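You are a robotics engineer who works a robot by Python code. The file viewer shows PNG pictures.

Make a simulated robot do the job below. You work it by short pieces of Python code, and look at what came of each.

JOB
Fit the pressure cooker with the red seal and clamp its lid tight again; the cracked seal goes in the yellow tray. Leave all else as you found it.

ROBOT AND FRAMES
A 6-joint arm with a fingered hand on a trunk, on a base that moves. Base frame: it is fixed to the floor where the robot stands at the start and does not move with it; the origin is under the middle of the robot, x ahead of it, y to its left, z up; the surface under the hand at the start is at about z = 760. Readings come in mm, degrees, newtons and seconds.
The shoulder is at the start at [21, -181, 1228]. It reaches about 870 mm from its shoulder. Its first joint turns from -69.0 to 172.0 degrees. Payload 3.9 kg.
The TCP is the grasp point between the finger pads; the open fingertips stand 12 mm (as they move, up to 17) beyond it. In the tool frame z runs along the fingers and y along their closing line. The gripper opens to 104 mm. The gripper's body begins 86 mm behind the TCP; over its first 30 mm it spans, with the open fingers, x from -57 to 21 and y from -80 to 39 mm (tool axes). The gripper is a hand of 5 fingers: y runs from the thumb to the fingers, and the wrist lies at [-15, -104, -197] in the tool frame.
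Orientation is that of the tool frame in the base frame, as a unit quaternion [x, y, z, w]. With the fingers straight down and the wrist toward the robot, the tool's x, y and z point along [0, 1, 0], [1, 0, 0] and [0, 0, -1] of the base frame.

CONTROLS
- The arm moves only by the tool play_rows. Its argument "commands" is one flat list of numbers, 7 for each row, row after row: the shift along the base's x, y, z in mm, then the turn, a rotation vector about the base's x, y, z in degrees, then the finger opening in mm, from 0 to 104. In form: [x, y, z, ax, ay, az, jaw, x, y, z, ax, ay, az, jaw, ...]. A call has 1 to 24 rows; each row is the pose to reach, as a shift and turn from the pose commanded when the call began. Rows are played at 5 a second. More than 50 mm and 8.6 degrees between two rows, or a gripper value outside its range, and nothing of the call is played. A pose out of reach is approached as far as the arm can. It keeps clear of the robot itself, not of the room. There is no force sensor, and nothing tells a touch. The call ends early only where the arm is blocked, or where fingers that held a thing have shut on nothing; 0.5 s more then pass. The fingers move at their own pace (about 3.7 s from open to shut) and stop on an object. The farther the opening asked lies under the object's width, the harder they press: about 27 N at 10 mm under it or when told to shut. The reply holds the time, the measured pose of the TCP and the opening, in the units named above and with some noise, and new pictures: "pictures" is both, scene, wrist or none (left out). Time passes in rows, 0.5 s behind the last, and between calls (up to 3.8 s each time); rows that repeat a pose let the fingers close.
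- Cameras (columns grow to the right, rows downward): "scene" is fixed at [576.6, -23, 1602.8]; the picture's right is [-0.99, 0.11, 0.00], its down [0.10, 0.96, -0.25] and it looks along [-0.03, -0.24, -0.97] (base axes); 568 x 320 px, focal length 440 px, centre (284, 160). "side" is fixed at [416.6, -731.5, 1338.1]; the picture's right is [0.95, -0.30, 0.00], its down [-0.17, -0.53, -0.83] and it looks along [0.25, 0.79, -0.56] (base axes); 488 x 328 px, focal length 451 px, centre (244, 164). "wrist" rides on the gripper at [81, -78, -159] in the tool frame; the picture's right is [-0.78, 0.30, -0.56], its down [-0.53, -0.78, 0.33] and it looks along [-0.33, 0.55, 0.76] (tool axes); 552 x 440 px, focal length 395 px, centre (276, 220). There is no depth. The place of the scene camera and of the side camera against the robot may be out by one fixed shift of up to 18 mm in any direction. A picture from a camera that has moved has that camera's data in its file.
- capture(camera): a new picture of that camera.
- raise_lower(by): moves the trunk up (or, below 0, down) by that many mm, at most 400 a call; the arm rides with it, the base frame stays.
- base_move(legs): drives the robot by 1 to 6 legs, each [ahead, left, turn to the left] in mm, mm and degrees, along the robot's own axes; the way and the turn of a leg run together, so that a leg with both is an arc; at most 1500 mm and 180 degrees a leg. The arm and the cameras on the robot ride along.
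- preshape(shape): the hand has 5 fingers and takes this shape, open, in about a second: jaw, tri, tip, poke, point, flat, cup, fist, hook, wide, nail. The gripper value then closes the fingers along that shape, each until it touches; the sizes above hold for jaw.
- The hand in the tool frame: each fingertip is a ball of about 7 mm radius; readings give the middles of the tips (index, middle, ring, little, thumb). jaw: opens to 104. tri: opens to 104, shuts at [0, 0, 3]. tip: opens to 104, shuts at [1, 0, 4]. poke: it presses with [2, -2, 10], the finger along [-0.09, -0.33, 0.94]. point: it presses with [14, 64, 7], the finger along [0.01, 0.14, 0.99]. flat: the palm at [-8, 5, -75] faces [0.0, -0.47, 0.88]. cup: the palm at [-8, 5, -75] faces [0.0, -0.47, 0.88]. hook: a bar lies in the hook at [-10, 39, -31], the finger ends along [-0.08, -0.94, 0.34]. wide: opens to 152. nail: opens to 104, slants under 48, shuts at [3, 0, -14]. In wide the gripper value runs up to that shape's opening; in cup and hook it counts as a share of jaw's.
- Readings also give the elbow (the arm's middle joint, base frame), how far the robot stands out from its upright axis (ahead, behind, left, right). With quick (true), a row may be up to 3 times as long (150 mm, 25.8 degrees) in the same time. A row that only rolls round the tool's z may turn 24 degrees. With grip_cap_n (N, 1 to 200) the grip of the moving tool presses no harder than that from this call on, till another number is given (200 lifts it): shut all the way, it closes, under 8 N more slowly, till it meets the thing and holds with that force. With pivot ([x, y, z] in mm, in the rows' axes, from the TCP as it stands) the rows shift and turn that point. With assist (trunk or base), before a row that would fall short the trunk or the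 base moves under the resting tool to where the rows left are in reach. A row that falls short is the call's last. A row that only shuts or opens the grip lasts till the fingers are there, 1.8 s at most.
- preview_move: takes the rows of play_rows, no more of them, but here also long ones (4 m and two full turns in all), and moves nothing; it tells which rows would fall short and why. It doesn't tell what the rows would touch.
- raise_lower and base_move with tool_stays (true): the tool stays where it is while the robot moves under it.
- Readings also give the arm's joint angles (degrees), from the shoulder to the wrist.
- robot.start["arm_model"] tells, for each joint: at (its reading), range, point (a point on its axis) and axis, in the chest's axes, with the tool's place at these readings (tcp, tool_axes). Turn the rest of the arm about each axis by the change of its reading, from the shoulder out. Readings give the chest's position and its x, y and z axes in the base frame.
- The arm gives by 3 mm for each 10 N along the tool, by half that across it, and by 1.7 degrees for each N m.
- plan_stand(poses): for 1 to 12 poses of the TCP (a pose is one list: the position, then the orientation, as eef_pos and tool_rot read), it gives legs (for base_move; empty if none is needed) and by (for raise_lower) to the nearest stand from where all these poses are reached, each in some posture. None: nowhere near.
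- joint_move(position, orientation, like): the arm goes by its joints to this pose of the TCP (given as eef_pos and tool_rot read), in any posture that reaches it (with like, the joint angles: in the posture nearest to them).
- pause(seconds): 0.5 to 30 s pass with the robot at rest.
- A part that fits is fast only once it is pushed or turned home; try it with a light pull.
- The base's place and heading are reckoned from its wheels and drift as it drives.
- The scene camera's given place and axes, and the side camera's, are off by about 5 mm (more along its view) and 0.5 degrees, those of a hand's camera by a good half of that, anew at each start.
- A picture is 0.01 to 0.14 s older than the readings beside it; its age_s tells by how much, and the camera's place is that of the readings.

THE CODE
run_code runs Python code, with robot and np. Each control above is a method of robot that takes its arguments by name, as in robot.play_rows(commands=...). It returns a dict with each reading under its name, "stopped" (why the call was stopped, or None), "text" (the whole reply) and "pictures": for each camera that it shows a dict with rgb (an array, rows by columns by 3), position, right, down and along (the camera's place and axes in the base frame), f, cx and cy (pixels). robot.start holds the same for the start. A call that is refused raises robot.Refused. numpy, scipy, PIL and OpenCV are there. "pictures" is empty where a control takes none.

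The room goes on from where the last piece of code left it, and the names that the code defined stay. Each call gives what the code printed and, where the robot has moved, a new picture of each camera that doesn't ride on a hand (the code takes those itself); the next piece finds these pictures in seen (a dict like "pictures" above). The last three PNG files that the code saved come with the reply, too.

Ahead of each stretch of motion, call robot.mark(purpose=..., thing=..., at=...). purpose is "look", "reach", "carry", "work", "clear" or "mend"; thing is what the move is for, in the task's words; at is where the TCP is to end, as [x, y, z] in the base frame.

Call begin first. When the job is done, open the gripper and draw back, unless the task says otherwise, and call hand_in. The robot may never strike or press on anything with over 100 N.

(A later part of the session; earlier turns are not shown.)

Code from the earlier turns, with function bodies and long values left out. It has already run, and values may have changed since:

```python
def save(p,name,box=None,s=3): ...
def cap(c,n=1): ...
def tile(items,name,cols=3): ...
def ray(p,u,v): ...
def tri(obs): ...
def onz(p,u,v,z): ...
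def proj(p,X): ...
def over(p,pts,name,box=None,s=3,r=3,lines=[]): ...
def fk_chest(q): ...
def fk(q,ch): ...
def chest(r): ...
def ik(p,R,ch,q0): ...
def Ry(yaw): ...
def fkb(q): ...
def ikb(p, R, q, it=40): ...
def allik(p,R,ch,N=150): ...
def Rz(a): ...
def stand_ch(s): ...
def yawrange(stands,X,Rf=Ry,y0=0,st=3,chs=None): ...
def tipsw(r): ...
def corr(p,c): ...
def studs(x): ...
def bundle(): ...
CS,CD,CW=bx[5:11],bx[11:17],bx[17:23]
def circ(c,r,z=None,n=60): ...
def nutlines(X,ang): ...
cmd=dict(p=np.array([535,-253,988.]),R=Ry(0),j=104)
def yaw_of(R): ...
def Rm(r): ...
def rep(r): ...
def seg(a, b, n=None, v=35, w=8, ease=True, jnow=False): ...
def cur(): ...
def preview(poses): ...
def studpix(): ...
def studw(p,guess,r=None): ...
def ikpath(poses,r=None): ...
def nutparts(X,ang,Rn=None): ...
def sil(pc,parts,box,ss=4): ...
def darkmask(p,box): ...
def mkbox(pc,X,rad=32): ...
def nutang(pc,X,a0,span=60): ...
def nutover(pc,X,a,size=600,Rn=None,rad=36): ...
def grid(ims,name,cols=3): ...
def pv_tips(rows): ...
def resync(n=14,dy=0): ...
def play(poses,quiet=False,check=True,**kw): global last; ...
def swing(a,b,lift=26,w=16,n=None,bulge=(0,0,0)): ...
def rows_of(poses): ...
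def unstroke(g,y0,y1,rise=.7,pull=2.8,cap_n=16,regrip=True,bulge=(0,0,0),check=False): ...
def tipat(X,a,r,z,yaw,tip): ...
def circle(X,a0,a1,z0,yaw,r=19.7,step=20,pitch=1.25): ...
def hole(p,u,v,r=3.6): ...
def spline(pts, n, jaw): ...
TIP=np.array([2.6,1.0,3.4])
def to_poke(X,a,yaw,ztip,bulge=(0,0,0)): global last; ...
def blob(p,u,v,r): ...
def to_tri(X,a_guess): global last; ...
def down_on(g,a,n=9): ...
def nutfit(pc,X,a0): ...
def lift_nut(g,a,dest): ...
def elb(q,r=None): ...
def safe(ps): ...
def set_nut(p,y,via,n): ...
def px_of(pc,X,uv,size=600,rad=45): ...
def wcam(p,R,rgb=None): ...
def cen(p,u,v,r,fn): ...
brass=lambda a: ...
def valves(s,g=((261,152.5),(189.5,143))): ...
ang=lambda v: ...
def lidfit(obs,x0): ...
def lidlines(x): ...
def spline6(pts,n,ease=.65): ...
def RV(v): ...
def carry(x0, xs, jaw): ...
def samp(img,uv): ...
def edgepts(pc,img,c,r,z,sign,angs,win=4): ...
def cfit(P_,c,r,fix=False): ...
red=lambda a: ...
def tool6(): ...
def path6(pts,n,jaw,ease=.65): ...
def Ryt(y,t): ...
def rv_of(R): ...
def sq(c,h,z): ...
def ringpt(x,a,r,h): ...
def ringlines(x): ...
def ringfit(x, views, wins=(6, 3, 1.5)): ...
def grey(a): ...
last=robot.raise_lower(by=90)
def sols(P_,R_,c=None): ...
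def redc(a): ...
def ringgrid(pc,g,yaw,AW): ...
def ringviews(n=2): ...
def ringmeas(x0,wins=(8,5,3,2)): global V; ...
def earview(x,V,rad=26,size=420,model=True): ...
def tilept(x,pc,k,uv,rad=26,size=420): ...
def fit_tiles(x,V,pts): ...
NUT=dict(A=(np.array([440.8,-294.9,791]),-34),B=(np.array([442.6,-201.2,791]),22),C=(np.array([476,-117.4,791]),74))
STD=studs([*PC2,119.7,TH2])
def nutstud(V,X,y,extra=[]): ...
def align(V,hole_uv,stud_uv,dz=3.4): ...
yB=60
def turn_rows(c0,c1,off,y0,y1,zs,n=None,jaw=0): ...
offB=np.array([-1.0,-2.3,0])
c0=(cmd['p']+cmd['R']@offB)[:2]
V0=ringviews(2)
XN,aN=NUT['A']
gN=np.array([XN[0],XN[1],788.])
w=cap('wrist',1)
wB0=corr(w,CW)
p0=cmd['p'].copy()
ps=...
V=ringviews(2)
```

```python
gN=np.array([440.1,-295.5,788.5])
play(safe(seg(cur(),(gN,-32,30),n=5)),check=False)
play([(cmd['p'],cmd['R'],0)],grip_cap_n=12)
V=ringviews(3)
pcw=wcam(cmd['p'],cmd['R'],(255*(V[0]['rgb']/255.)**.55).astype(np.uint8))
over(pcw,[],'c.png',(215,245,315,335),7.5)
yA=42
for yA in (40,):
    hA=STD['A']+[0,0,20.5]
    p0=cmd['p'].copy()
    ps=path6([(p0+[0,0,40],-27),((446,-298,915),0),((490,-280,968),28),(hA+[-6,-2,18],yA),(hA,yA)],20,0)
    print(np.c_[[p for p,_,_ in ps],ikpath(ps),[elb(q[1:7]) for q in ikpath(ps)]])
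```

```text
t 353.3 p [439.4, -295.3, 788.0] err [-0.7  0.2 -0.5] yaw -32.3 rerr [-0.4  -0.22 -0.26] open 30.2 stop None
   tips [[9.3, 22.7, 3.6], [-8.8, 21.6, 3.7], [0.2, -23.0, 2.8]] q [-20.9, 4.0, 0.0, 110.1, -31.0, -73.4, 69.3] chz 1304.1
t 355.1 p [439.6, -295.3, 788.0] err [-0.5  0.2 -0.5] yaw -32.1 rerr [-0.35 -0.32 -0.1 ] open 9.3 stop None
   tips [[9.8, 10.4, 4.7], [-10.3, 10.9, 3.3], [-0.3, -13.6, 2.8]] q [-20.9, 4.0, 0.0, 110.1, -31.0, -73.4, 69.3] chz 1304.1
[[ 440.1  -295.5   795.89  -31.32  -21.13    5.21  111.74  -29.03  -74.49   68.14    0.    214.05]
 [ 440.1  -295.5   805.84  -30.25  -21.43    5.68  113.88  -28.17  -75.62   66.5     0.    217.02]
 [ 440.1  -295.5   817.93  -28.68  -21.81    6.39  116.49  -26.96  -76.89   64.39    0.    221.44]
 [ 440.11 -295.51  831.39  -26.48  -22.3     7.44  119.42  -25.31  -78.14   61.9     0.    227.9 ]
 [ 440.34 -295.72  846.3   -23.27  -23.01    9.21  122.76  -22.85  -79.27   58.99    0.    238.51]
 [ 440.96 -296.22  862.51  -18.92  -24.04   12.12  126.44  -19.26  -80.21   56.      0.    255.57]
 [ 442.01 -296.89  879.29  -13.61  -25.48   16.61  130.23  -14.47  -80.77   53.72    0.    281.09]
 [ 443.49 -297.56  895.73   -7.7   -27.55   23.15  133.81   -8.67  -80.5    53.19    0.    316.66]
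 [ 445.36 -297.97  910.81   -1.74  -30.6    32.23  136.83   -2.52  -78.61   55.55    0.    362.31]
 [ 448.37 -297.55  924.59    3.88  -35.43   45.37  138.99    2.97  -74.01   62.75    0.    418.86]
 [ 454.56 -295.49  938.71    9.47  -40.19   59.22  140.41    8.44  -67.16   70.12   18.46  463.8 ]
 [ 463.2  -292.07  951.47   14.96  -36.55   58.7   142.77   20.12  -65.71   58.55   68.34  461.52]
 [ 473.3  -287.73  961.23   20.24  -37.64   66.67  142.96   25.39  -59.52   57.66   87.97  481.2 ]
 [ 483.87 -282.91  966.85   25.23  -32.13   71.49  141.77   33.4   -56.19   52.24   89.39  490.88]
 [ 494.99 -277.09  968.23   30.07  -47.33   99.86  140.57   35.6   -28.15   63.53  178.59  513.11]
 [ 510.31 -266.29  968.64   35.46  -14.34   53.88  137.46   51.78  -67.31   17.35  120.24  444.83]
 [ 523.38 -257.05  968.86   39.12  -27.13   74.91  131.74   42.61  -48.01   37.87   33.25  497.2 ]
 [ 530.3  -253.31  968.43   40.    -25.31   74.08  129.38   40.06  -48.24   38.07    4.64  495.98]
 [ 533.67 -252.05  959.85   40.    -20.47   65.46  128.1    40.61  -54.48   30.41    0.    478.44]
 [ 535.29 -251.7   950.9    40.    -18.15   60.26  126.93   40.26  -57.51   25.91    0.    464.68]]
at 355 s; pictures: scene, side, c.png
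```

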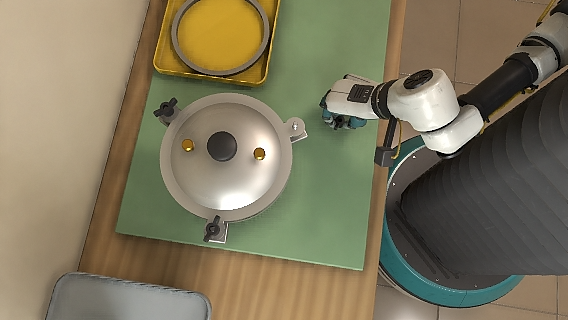

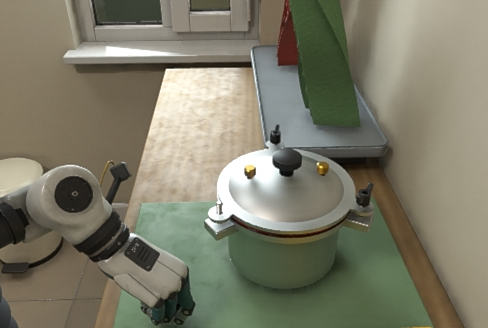

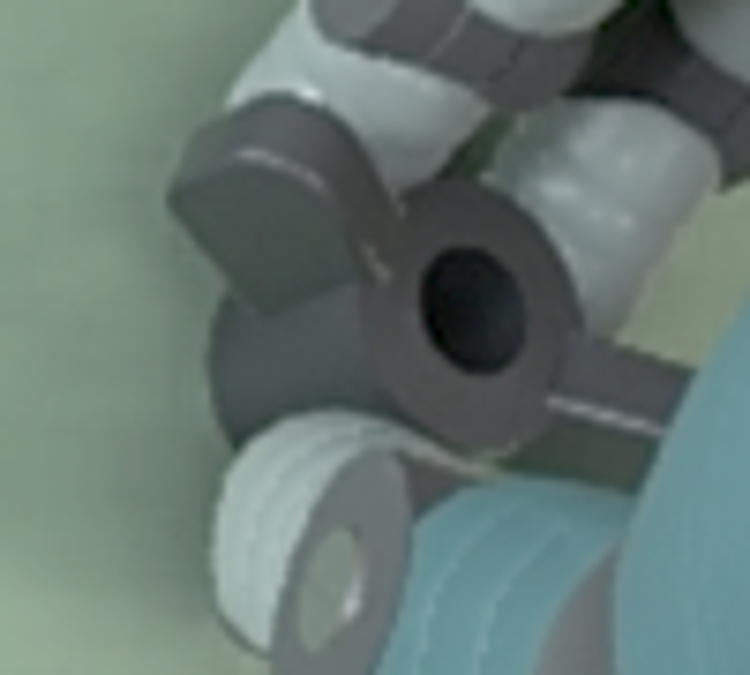

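```python
Xh=onz(pcw,215+473/7.5,245+311/7.5,791.5);offA=cmd['R'].T@(Xh-cmd['p']);print(offA);dzA=-offA[2];offA[2]=0
yA=38
hA=STD['A']-Ry(yA)@offA+[-1.5,0,19.5]
p0=cmd['p'].copy()
ps=path6([(p0+[0,2,40],-27),((450,-265,905),-4),((488,-240,962),18),(hA+[-5,5,15],34),(hA,yA)],20,0)
print(np.c_[[p for p,_,_ in ps],ikpath(ps),[elb(q[1:7]) for q in ikpath(ps)]])
safe(ps)
robot.mark(purpose='carry',thing='third wing nut',at=(hA-[0,0,18]).tolist())
play(ps)
V=ringviews(3)
nutstud(V,STD['A'],yA)
```

```text
[ 1.1  -0.16 -3.  ]
[[ 440.1  -295.43  795.26  -31.4   -21.1     5.17  111.6   -29.1   -74.43   68.25    0.    213.75]
 [ 440.1  -295.13  804.37  -30.44  -21.33    5.52  113.54  -28.37  -75.47   66.72    0.    216.  ]
 [ 440.1  -294.5   815.53  -29.02  -21.61    5.99  115.91  -27.39  -76.65   64.69    0.    219.01]
 [ 440.1  -293.53  828.18  -27.06  -21.92    6.65  118.6   -26.1   -77.87   62.21    0.    223.08]
 [ 440.44 -291.28  841.99  -24.23  -22.17    7.47  121.52  -24.41  -78.98   59.02    0.    227.87]
 [ 441.59 -286.7   856.87  -20.28  -22.18    8.37  124.56  -22.2   -79.98   54.86    0.    232.79]
 [ 443.56 -280.21  872.38  -15.41  -21.87    9.49  127.6   -19.35  -80.99   50.06    0.    238.51]
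 [ 446.3  -272.74  888.03   -9.99  -21.26   11.05  130.49  -15.82  -82.19   45.2     0.    246.26]
 [ 449.61 -265.69  903.34   -4.57  -20.46   13.28  133.11  -11.71  -83.59   41.1     0.    257.57]
 [ 454.64 -258.82  919.45    0.57  -19.15   16.27  135.4    -7.06  -85.43   38.01    0.    272.63]
 [ 462.74 -251.11  936.53    5.7   -17.06   20.03  137.12   -1.63  -87.43   35.74    0.    291.65]
 [ 472.6  -244.46  951.1    10.75  -15.09   24.84  137.98    4.54  -88.28   34.73    0.    316.47]
 [ 482.91 -240.55  960.18   15.6   -14.2    30.82  137.89   11.07  -86.74   34.97    0.    346.76]
 [ 493.14 -240.19  962.68   20.19  -14.77   37.71  136.86   17.33  -82.39   35.87    0.    379.62]
 [ 505.16 -241.5   963.77   24.45  -15.39   44.61  135.07   23.18  -76.94   36.29    0.    409.57]
 [ 516.4  -243.51  964.47   28.27  -15.9    50.42  133.09   28.22  -71.63   35.7     0.    432.27]
 [ 524.91 -245.69  964.82   31.58  -16.47   55.01  131.37   32.33  -66.99   34.5     0.    448.41]
 [ 530.08 -247.72  964.75   34.31  -17.31   58.7   130.13   35.48  -63.01   33.32    0.    460.12]
 [ 532.95 -250.24  957.61   36.45  -17.85   59.34  128.58   37.17  -60.41   30.5     0.    461.99]
 [ 534.6  -252.46  949.9    38.    -18.08   58.94  127.24   38.24  -58.85   27.66    0.    460.77]]
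t 360.0 p [536.0, -254.4, 950.0] err [ 1.4  -1.94  0.1 ] yaw 37.9 rerr [ 0.11 -0.31 -0.05] open 8.3 stop None
   tips [[9.3, 10.3, 3.7], [-10.3, 10.9, 3.3], [-0.3, -13.6, 2.8]] q [-18.2, 58.8, 0.0, 128.0, 37.3, -59.4, 28.3] chz 1304.9
at 360 s; pictures: scene, side, c.png
```

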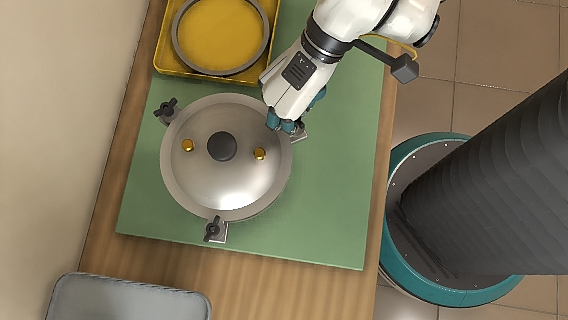

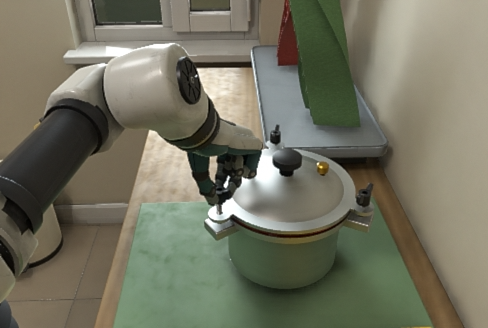

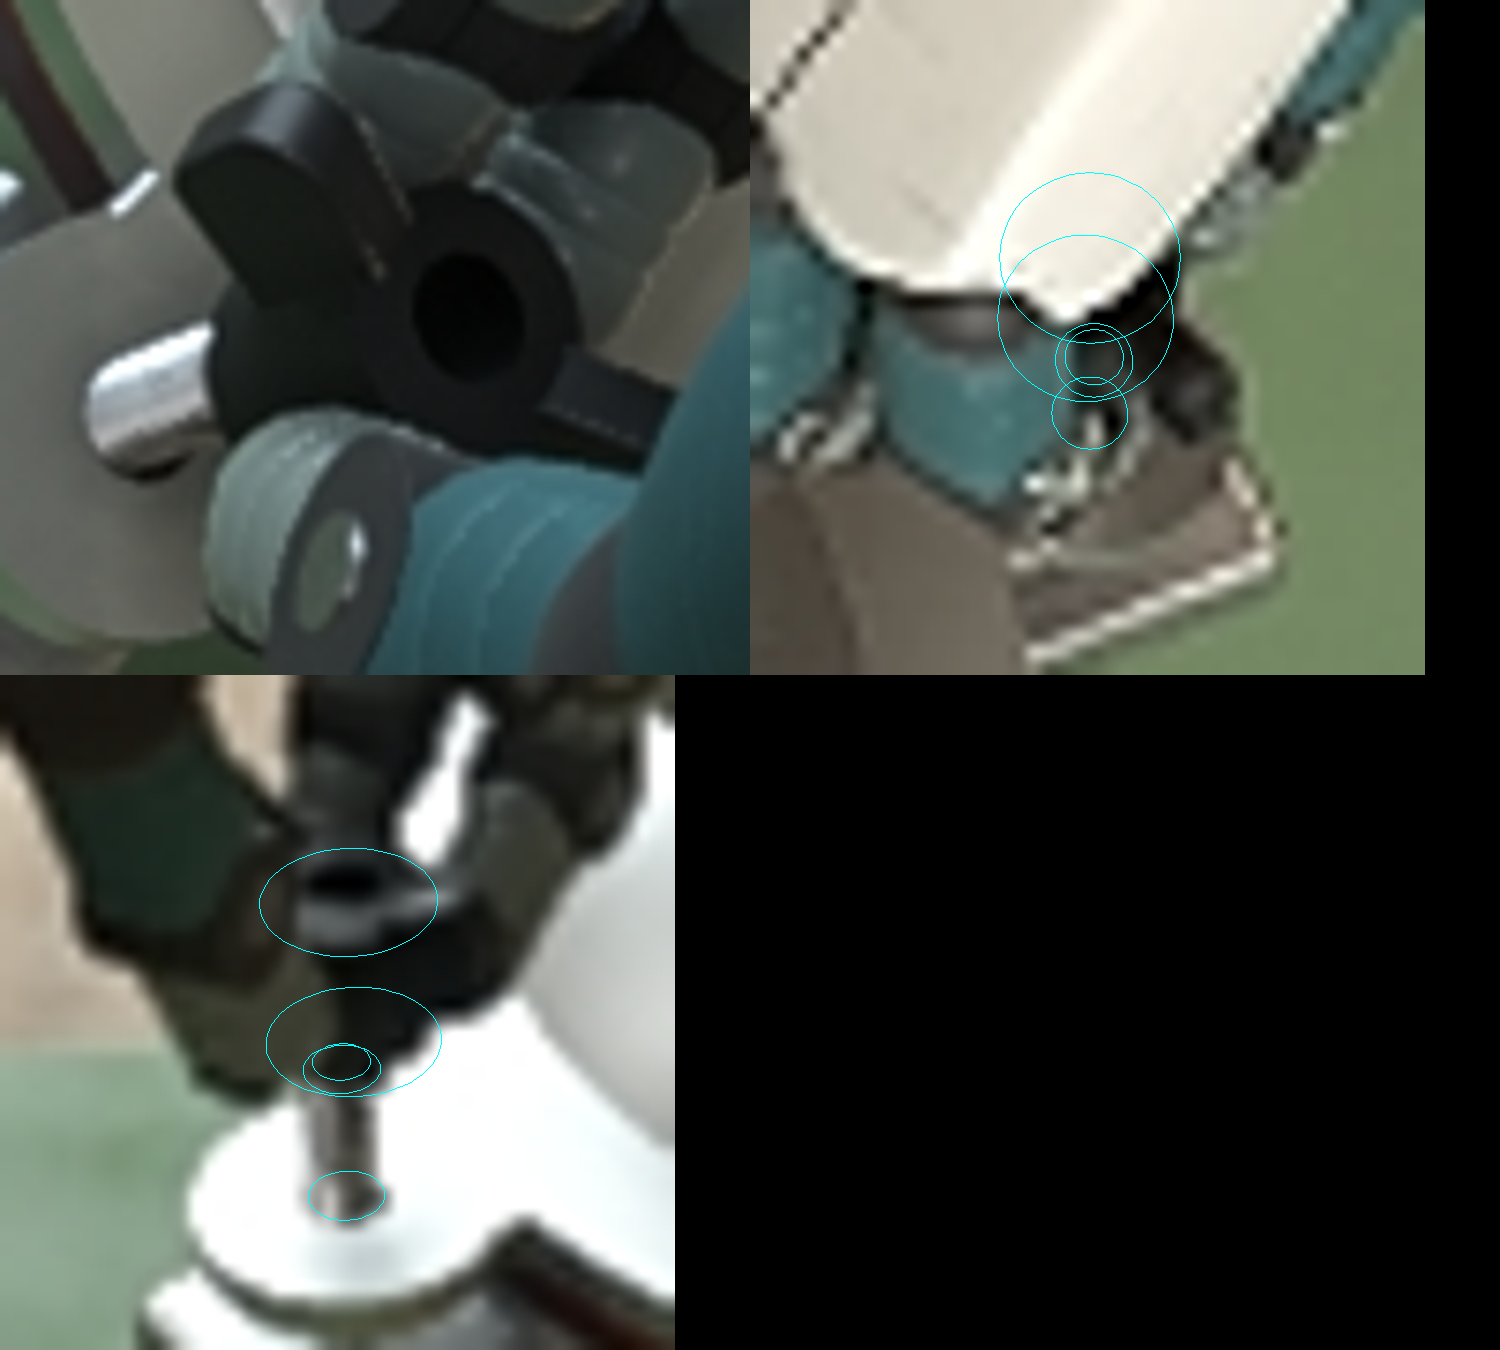

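```python
Xn,Xs=align(V,(468,318),(137,415),dz=3.0)
print(cmd['R'].T@(Xn-cmd['p']))
```

```text
nut [ 533.19 -251.93  952.9 ] rel [-1.41  0.53  3.  ] stud [ 531.4 -250.   912.5] diff [-1.79  1.94]
[ 1.28 -0.78 -3.  ]
at 360 s; pictures: c.png
```

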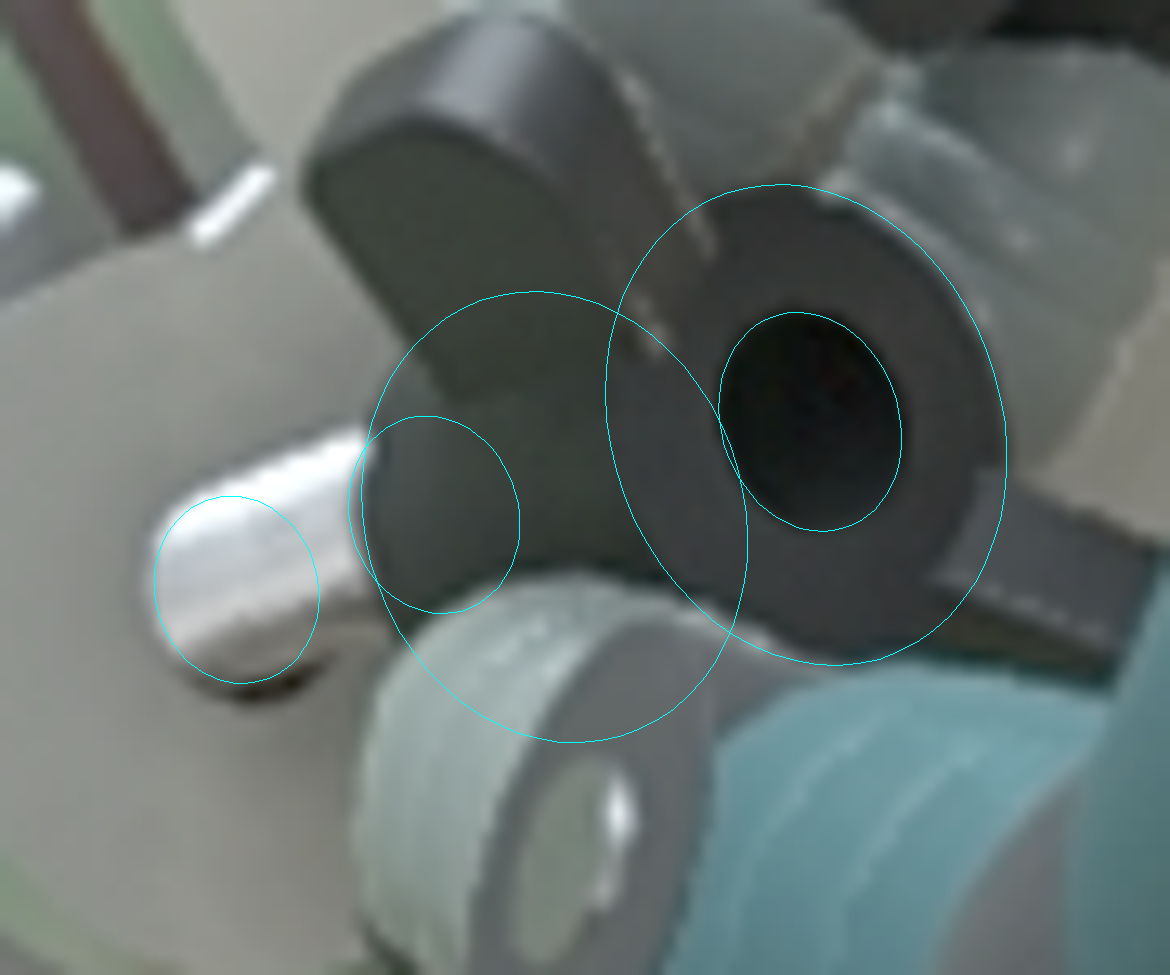

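```python
play(seg(cur(),(cmd['p']+[-1.3,1.7,-2.6],yA,0),n=2),check=False)
V0=V;V=ringviews(3)
nutstud(V,STD['A'],yA,extra=[V0[0]])
```

```text
t 360.9 p [534.2, -251.2, 946.8] err [ 0.9  -0.44 -0.5 ] yaw 37.9 rerr [ 0.   -0.26 -0.05] open 9.2 stop None
   tips [[8.9, 10.8, 3.8], [-8.4, 11.1, 2.9], [-0.3, -13.6, 2.8]] q [-16.9, 55.6, 0.0, 127.9, 36.5, -61.6, 26.1] chz 1304.8
at 361 s; pictures: scene, side, c.png
```

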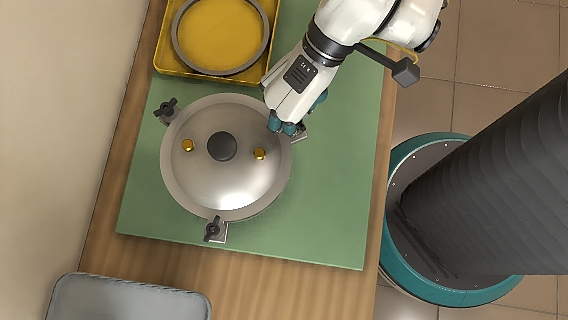

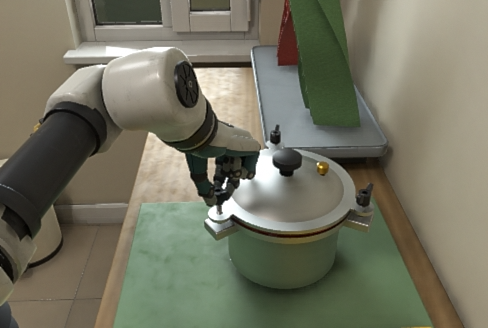

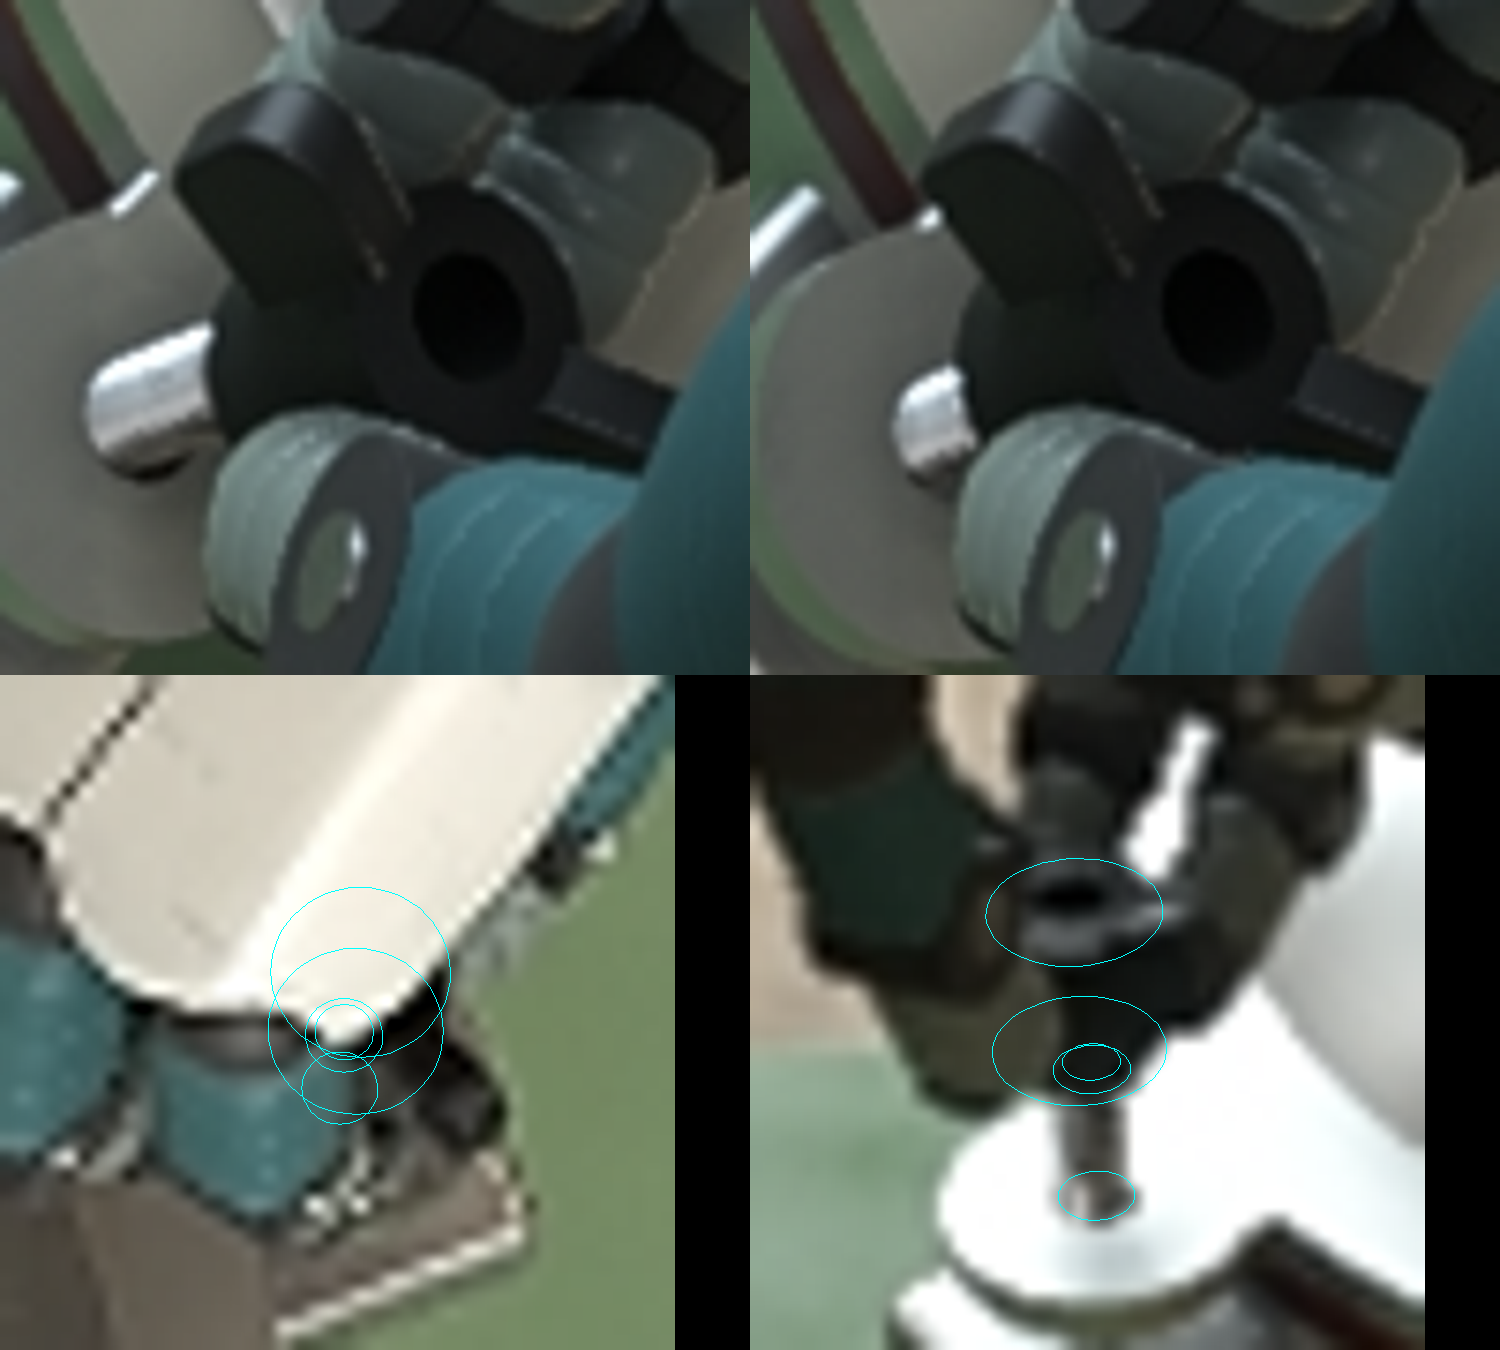

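```python
Xn,Xs=align(V,(1218,314),(943,428),dz=3.0)
dd=(Xs-Xn)[:2]
assert np.linalg.norm(dd)<2.5
V0=V
p0=cmd['p'].copy();k=.7
play([(p0+np.r_[dd*k,-1],cmd['R'],0),(p0+np.r_[dd*k,-3.5],cmd['R'],0),(p0+np.r_[dd*k,-7],cmd['R'],0)],check=False)
V=ringviews(3)
nutstud(V,STD['A'],yA,extra=[V0[0]])
```

```text
nut [ 532.03 -250.01  950.3 ] rel [-1.27  0.75  3.  ] stud [ 532.43 -250.93  912.5 ] diff [ 0.4  -0.92]
t 362.1 p [534.6, -250.9, 940.2] err [ 1.02  0.51 -0.1 ] yaw 37.9 rerr [ 0.11 -0.31 -0.05] open 9.5 stop None
   tips [[9.7, 10.5, 3.4], [-9.8, 10.7, 4.6], [-0.3, -13.6, 2.8]] q [-16.7, 53.8, 0.0, 127.2, 35.9, -61.8, 24.6] chz 1304.9
at 362 s; pictures: scene, side, c.png
```

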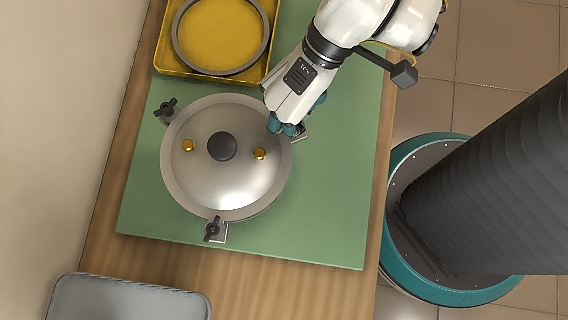

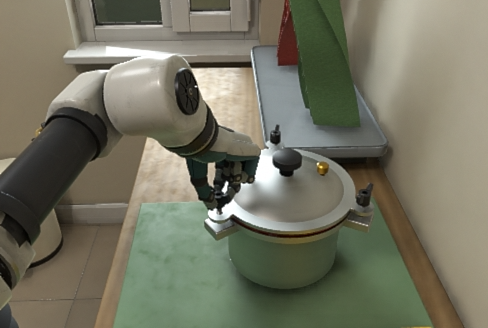

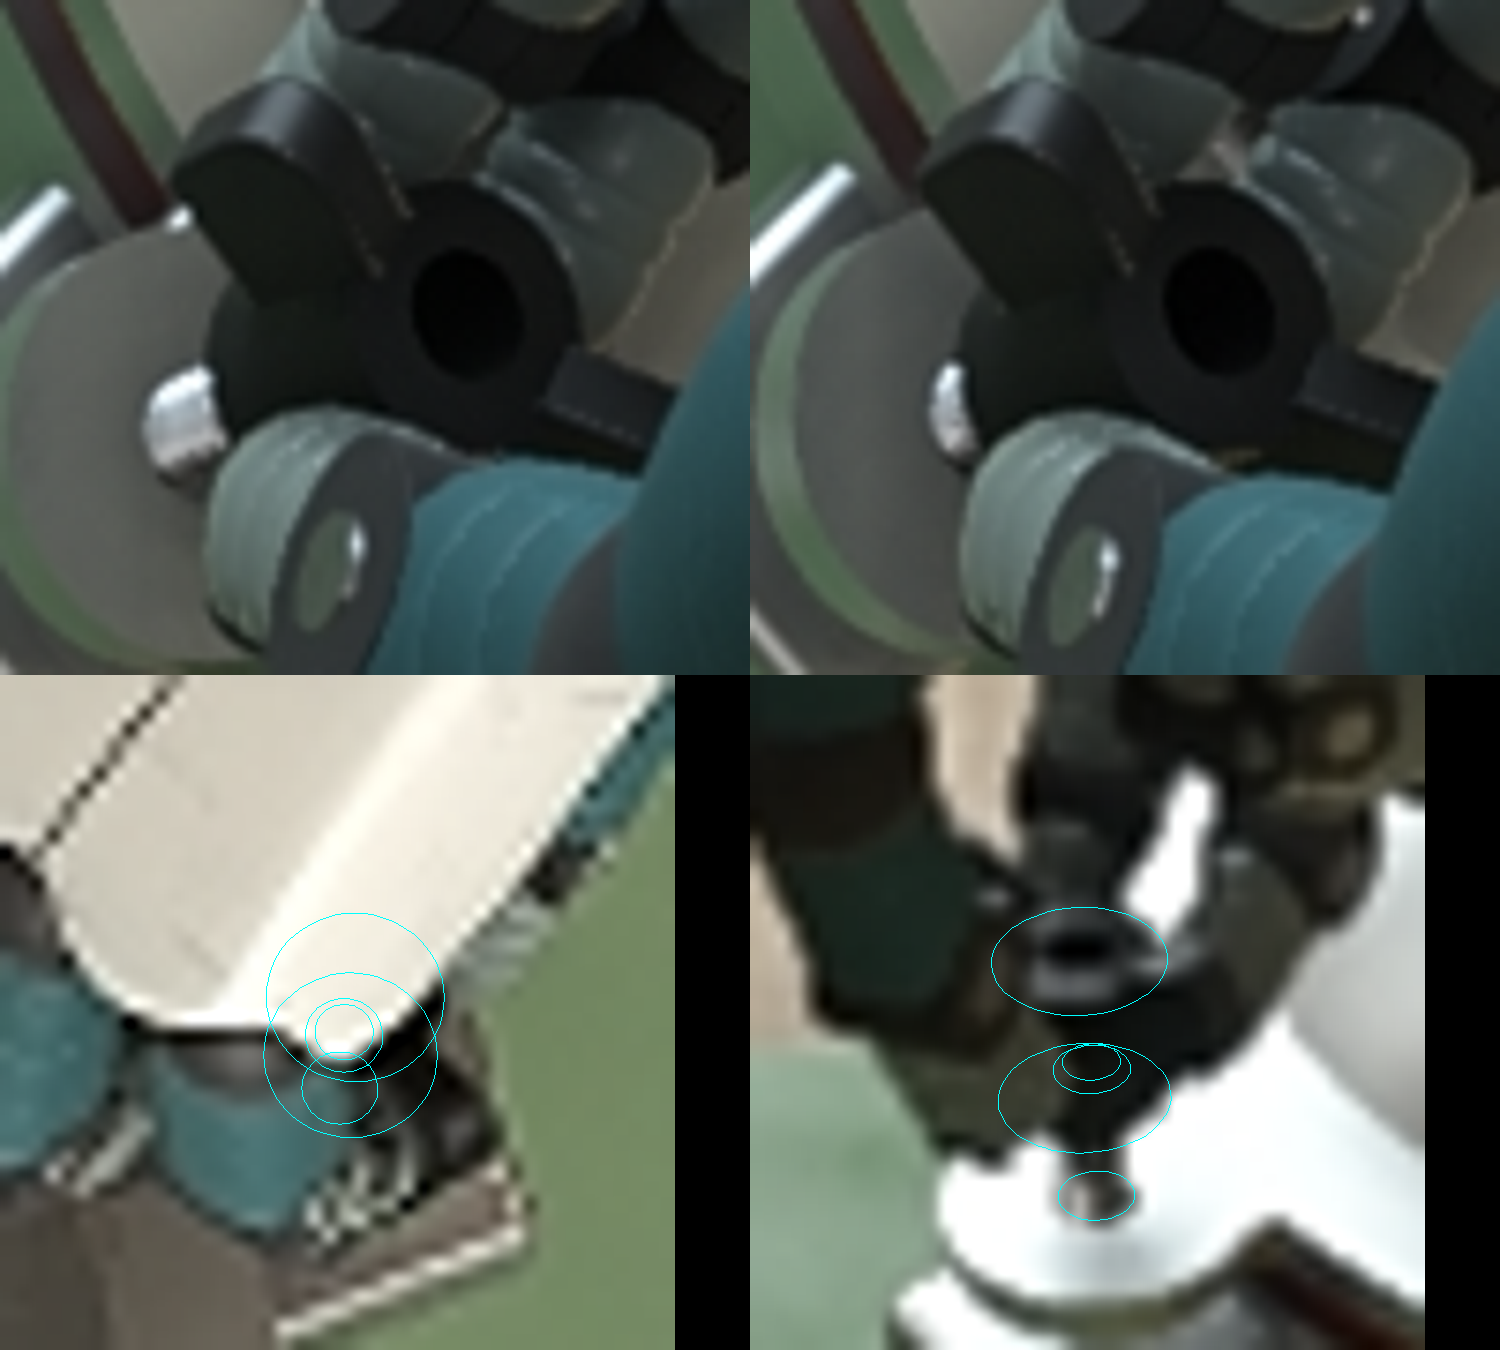

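```python
offA=np.array([1.1,-.5,0])
c0=(cmd['p']+cmd['R']@offA)[:2];print(c0)
robot.mark(purpose='work',thing='near wing nut',at=[535,-252,931])
ps=turn_rows(c0,(534.3,-252),offA,38,-58,[936.5,933,931,930.3,930.2])
play(safe(ps),grip_cap_n=14)
V0=ringviews(2)
play(seg(cur(),(cmd['p']+[0,0,4.5],-58,0),n=2),check=False)
V=ringviews(2)
nutstud(V,STD['A'],yB,extra=[V0[0]])
```

```text
[ 532.51 -250.85]
t 365.1 p [534.5, -250.5, 930.7] err [0.87 2.51 0.5 ] yaw -58.5 rerr [-0.16 -0.28 -0.53] open 10.3 stop None
   tips [[10.2, 10.1, 3.9], [-9.2, 11.2, 2.6], [-0.4, -12.7, 1.9]] q [11.1, 2.4, 0.0, 105.7, -37.6, -110.2, 72.9] chz 1304.1
t 365.8 p [534.0, -251.1, 931.8] err [ 0.37  1.91 -2.9 ] yaw -58.4 rerr [ 0.03 -0.11 -0.42] open 10.0 stop None
   tips [[10.1, 10.9, 5.9], [-9.2, 11.2, 2.6], [1.2, -13.0, 2.1]] q [11.3, 2.4, 0.0, 105.8, -37.5, -110.6, 72.8] chz 1304.0
at 366 s; pictures: scene, side, c.png
```

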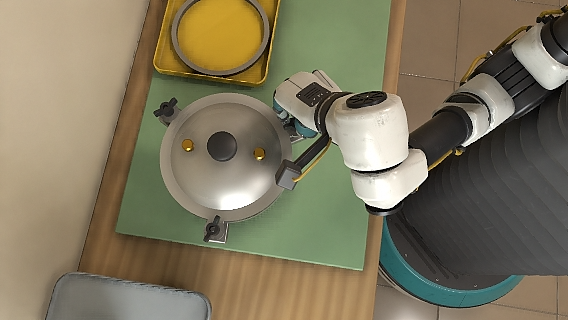

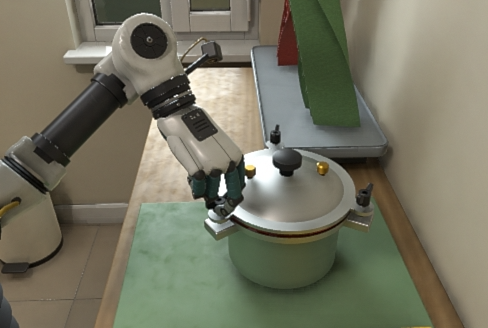

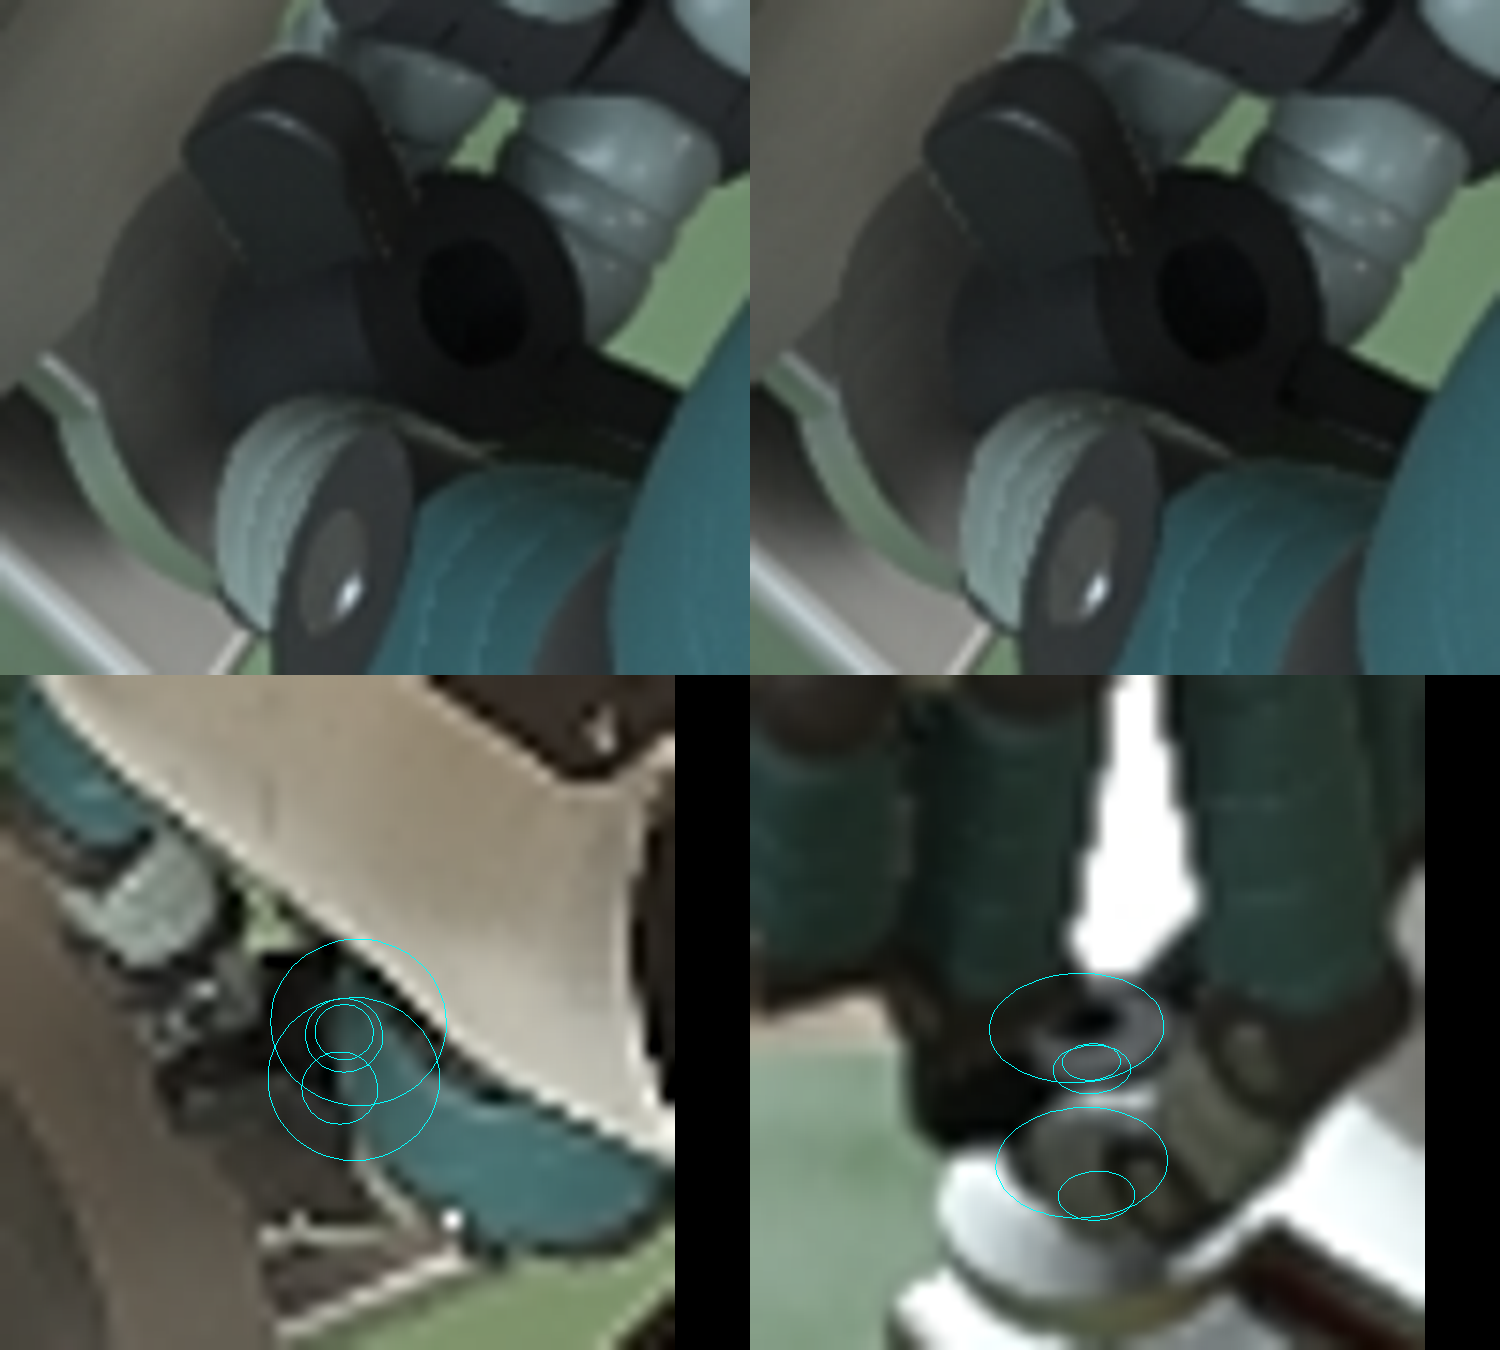

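```python
XA=STD['A'].copy()
dn=tipat(XA,-62,21,936.5,-15,TIP)
robot.mark(purpose='reach',thing='near wing nut',at=dn.tolist())
play([(cmd['p']+[0,0,-2.5],cmd['R'],30)],quiet=True)
w=corr(cap('wrist',1),CW);XA_,aA=nutfit(w,XA+[0,0,4.7],-62);print(XA_,aA)
rows=to_poke(XA,aA,-15,936.5)
V=ringviews(2)
for pc in V: print(nutfit(pc,XA+[0,0,4.7],aA))
print('cmd frame',nutfit(wcam(cmd['p'],cmd['R'],V[0]['rgb']),XA+[0,0,4.7],aA))
rep(last);print(last['fingertips'])
grid([nutover(w,XA_,aA)]+[nutover(pc,*nutfit(V[0],XA+[0,0,4.7],aA)) for pc in V],'c.png',2)
```

```text
[ 536.54 -250.21  935.1 ] -65.25563814902935
(array([ 536.39, -250.65,  935.1 ]), np.float64(-69.07207641878168))
(array([ 535.24, -251.23,  935.1 ]), np.float64(-68.21402817752448))
(array([ 535.28, -252.1 ,  935.1 ]), np.float64(-63.711245554928354))
cmd frame (array([ 534.34, -248.67,  935.1 ]), np.float64(-68.90596134015111))
t 370.8 p [543.1, -273.5, 978.2] err [ 0.66 -0.48  0.3 ] yaw -15.1 rerr [-0.09 -0.07 -0.11] open 0.0 stop None
   tips [[2.2, 2.4, 4.1], [-9.0, -4.3, -42.1], [13.6, 2.2, -37.2]] q [0.9, 23.2, 0.0, 126.8, -4.7, -102.1, 48.4] chz 1304.9
[[2.2, 2.4, 4.1], [-9.0, -4.3, -42.1], [-25.8, -7.0, -49.3], [-38.2, -9.1, -55.4], [13.6, 2.2, -37.2]]
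at 371 s; pictures: scene, side, c.png
```

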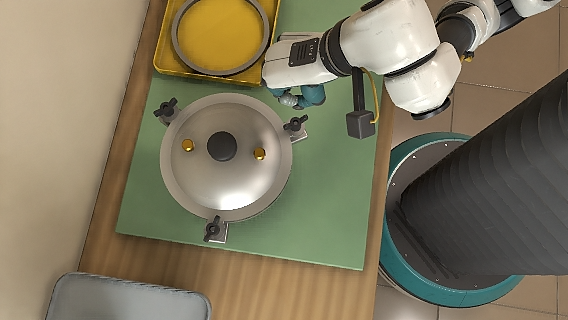

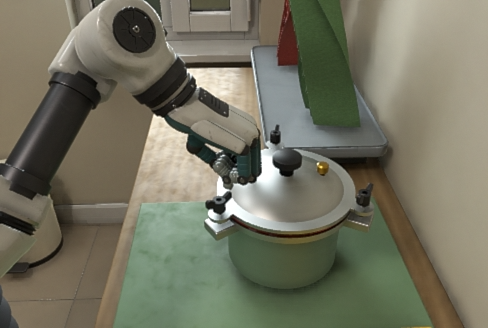

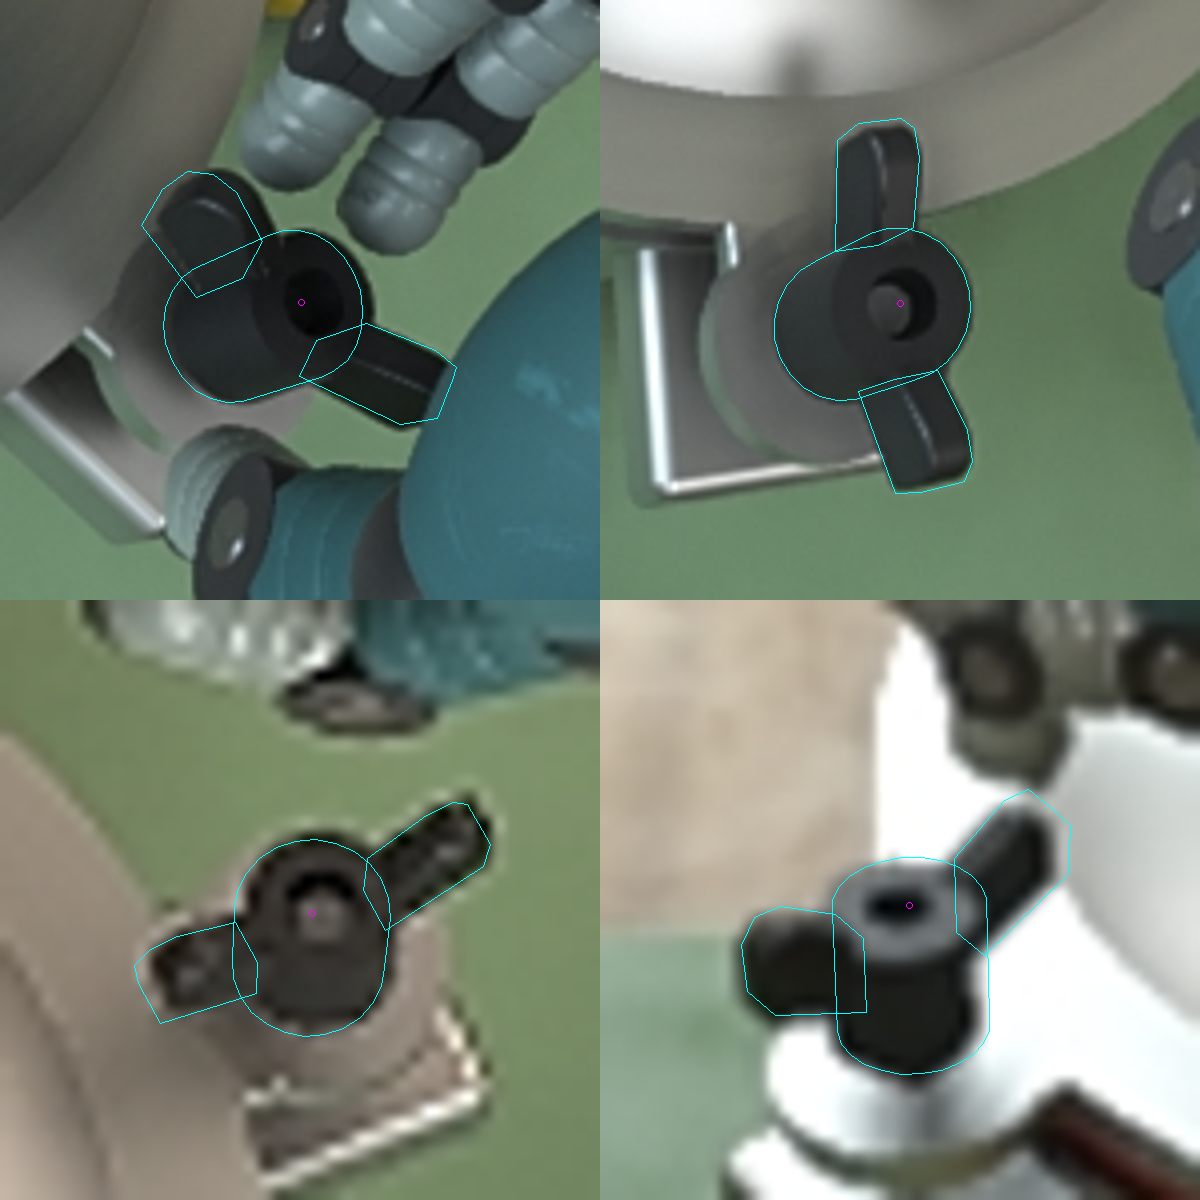

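```python
XA=np.array([535.3,-251.1,930.4])
FA={'A':-66.};NA0={'A':-68.,'B':-56.5,'C':-32.}
def ztip(k,fa): return 936.5+min(0,(fa+52-NA0[k]))/360*1.25
def spinview(k,X):
    V=ringviews(2);a=FA[k]+52;h=4.7+(a-NA0[k])/360*1.25
    f=[nutfit(pc,X+[0,0,h],a) for pc in V]
    print('turned',NA0[k]-a,'h',h,'exp',a,[(x[:2],round(b,1)) for x,b in f])
    q=dict(V[0]);q['rgb']=(255*(q['rgb']/255.)**.6).astype(np.uint8)
    grid([nutover(pc,X+[0,0,h],a,size=500) for pc in (q,V[1],V[2])],'c.png',3)
    return V
robot.mark(purpose='work',thing='near wing nut',at=tipat(XA,-66-470,20.3,935,-15,TIP).tolist())
rows=seg(cur(),(tipat(XA,-66,20.8,936.5,-15,TIP),-15,0),n=4)+circle(XA,-66,-66-470,936.6,-15,20.3,23.5)
play(safe(rows),check=False);FA['A']-=470
V=spinview('A',XA)
```

```text
t 376.7 p [514.2, -254.2, 936.9] err [ 0.79  0.57 -1.47] yaw -15.1 rerr [ 0.    0.   -0.11] open 0.0 stop None
   tips [[2.2, -0.4, 3.7], [-8.9, -4.5, -47.3], [7.1, -3.4, -41.1]] q [-3.4, 11.7, 0.0, 125.4, -15.5, -95.6, 43.8] chz 1304.9
turned 416.0 h 3.255555555555556 exp -484.0 [(array([ 533.24, -248.36]), np.float64(-480.3)), (array([ 535.12, -250.77]), np.float64(-478.3)), (array([ 537.02, -248.13]), np.float64(-440.3))]
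at 377 s; pictures: scene, side, c.png
```

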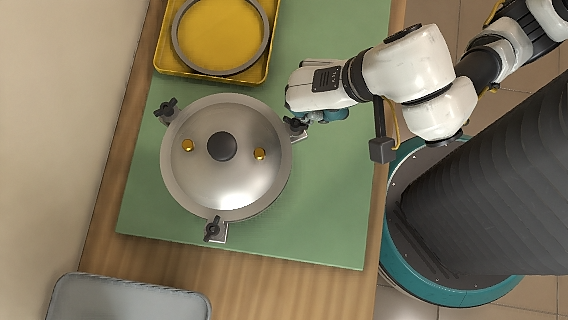

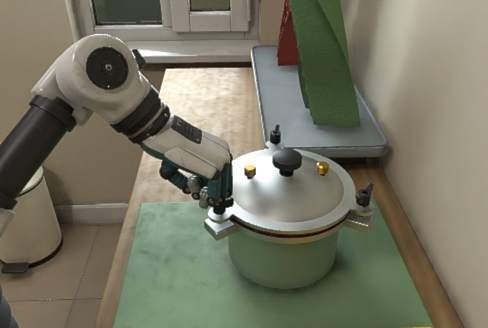

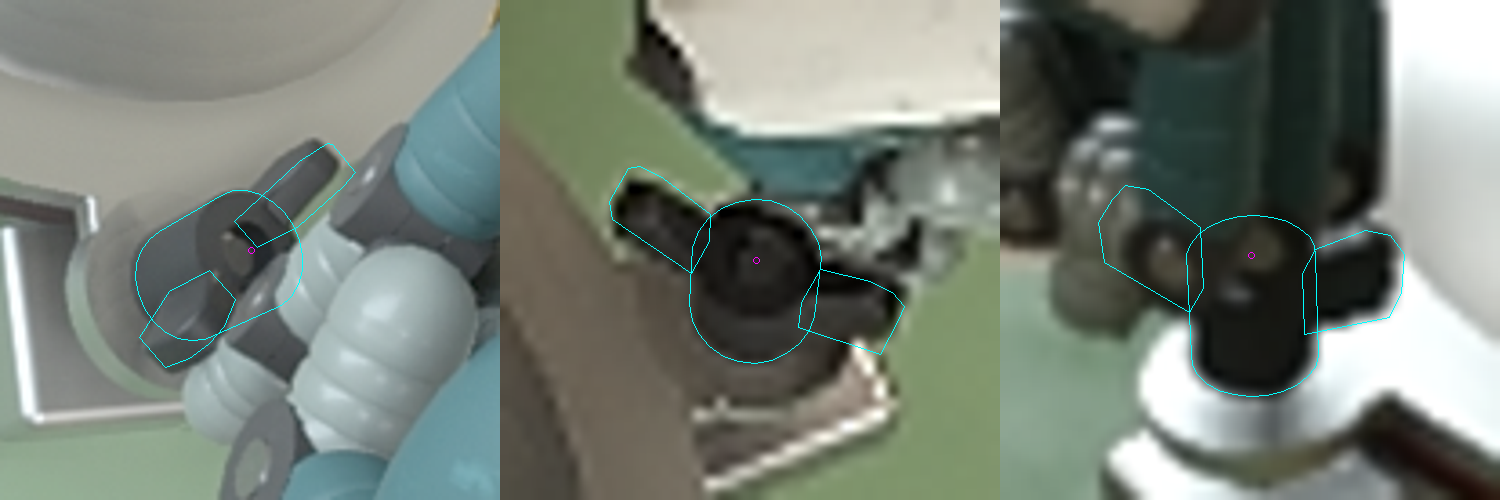

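```python
def spin(k,X,yaw,deg,step=23.5,pre=[]):
    rows=pre+circle(X,FA[k],FA[k]-deg,ztip(k,FA[k]),yaw,20.3,step)
    play(safe(rows),check=False);FA[k]-=deg
    return spinview(k,X)
V=spin('A',XA,-15,564)
```

```text
t 381.9 p [551.2, -260.4, 936.9] err [-1.54 -0.1   0.4 ] yaw -15.1 rerr [ 0.    0.   -0.11] open 0.0 stop None
   tips [[2.2, 0.9, 3.0], [-8.9, -4.5, -47.3], [7.1, -3.4, -41.1]] q [0.7, 17.4, 0.0, 119.5, -9.9, -94.2, 46.3] chz 1304.9
turned 980.0 h 1.2972222222222225 exp -1048.0 [(array([ 536.29, -251.21]), np.float64(-1035.9)), (array([ 535.56, -250.02]), np.float64(-1031.5)), (array([ 535.22, -251.94]), np.float64(-1035.7))]
at 382 s; pictures: scene, side, c.png
```

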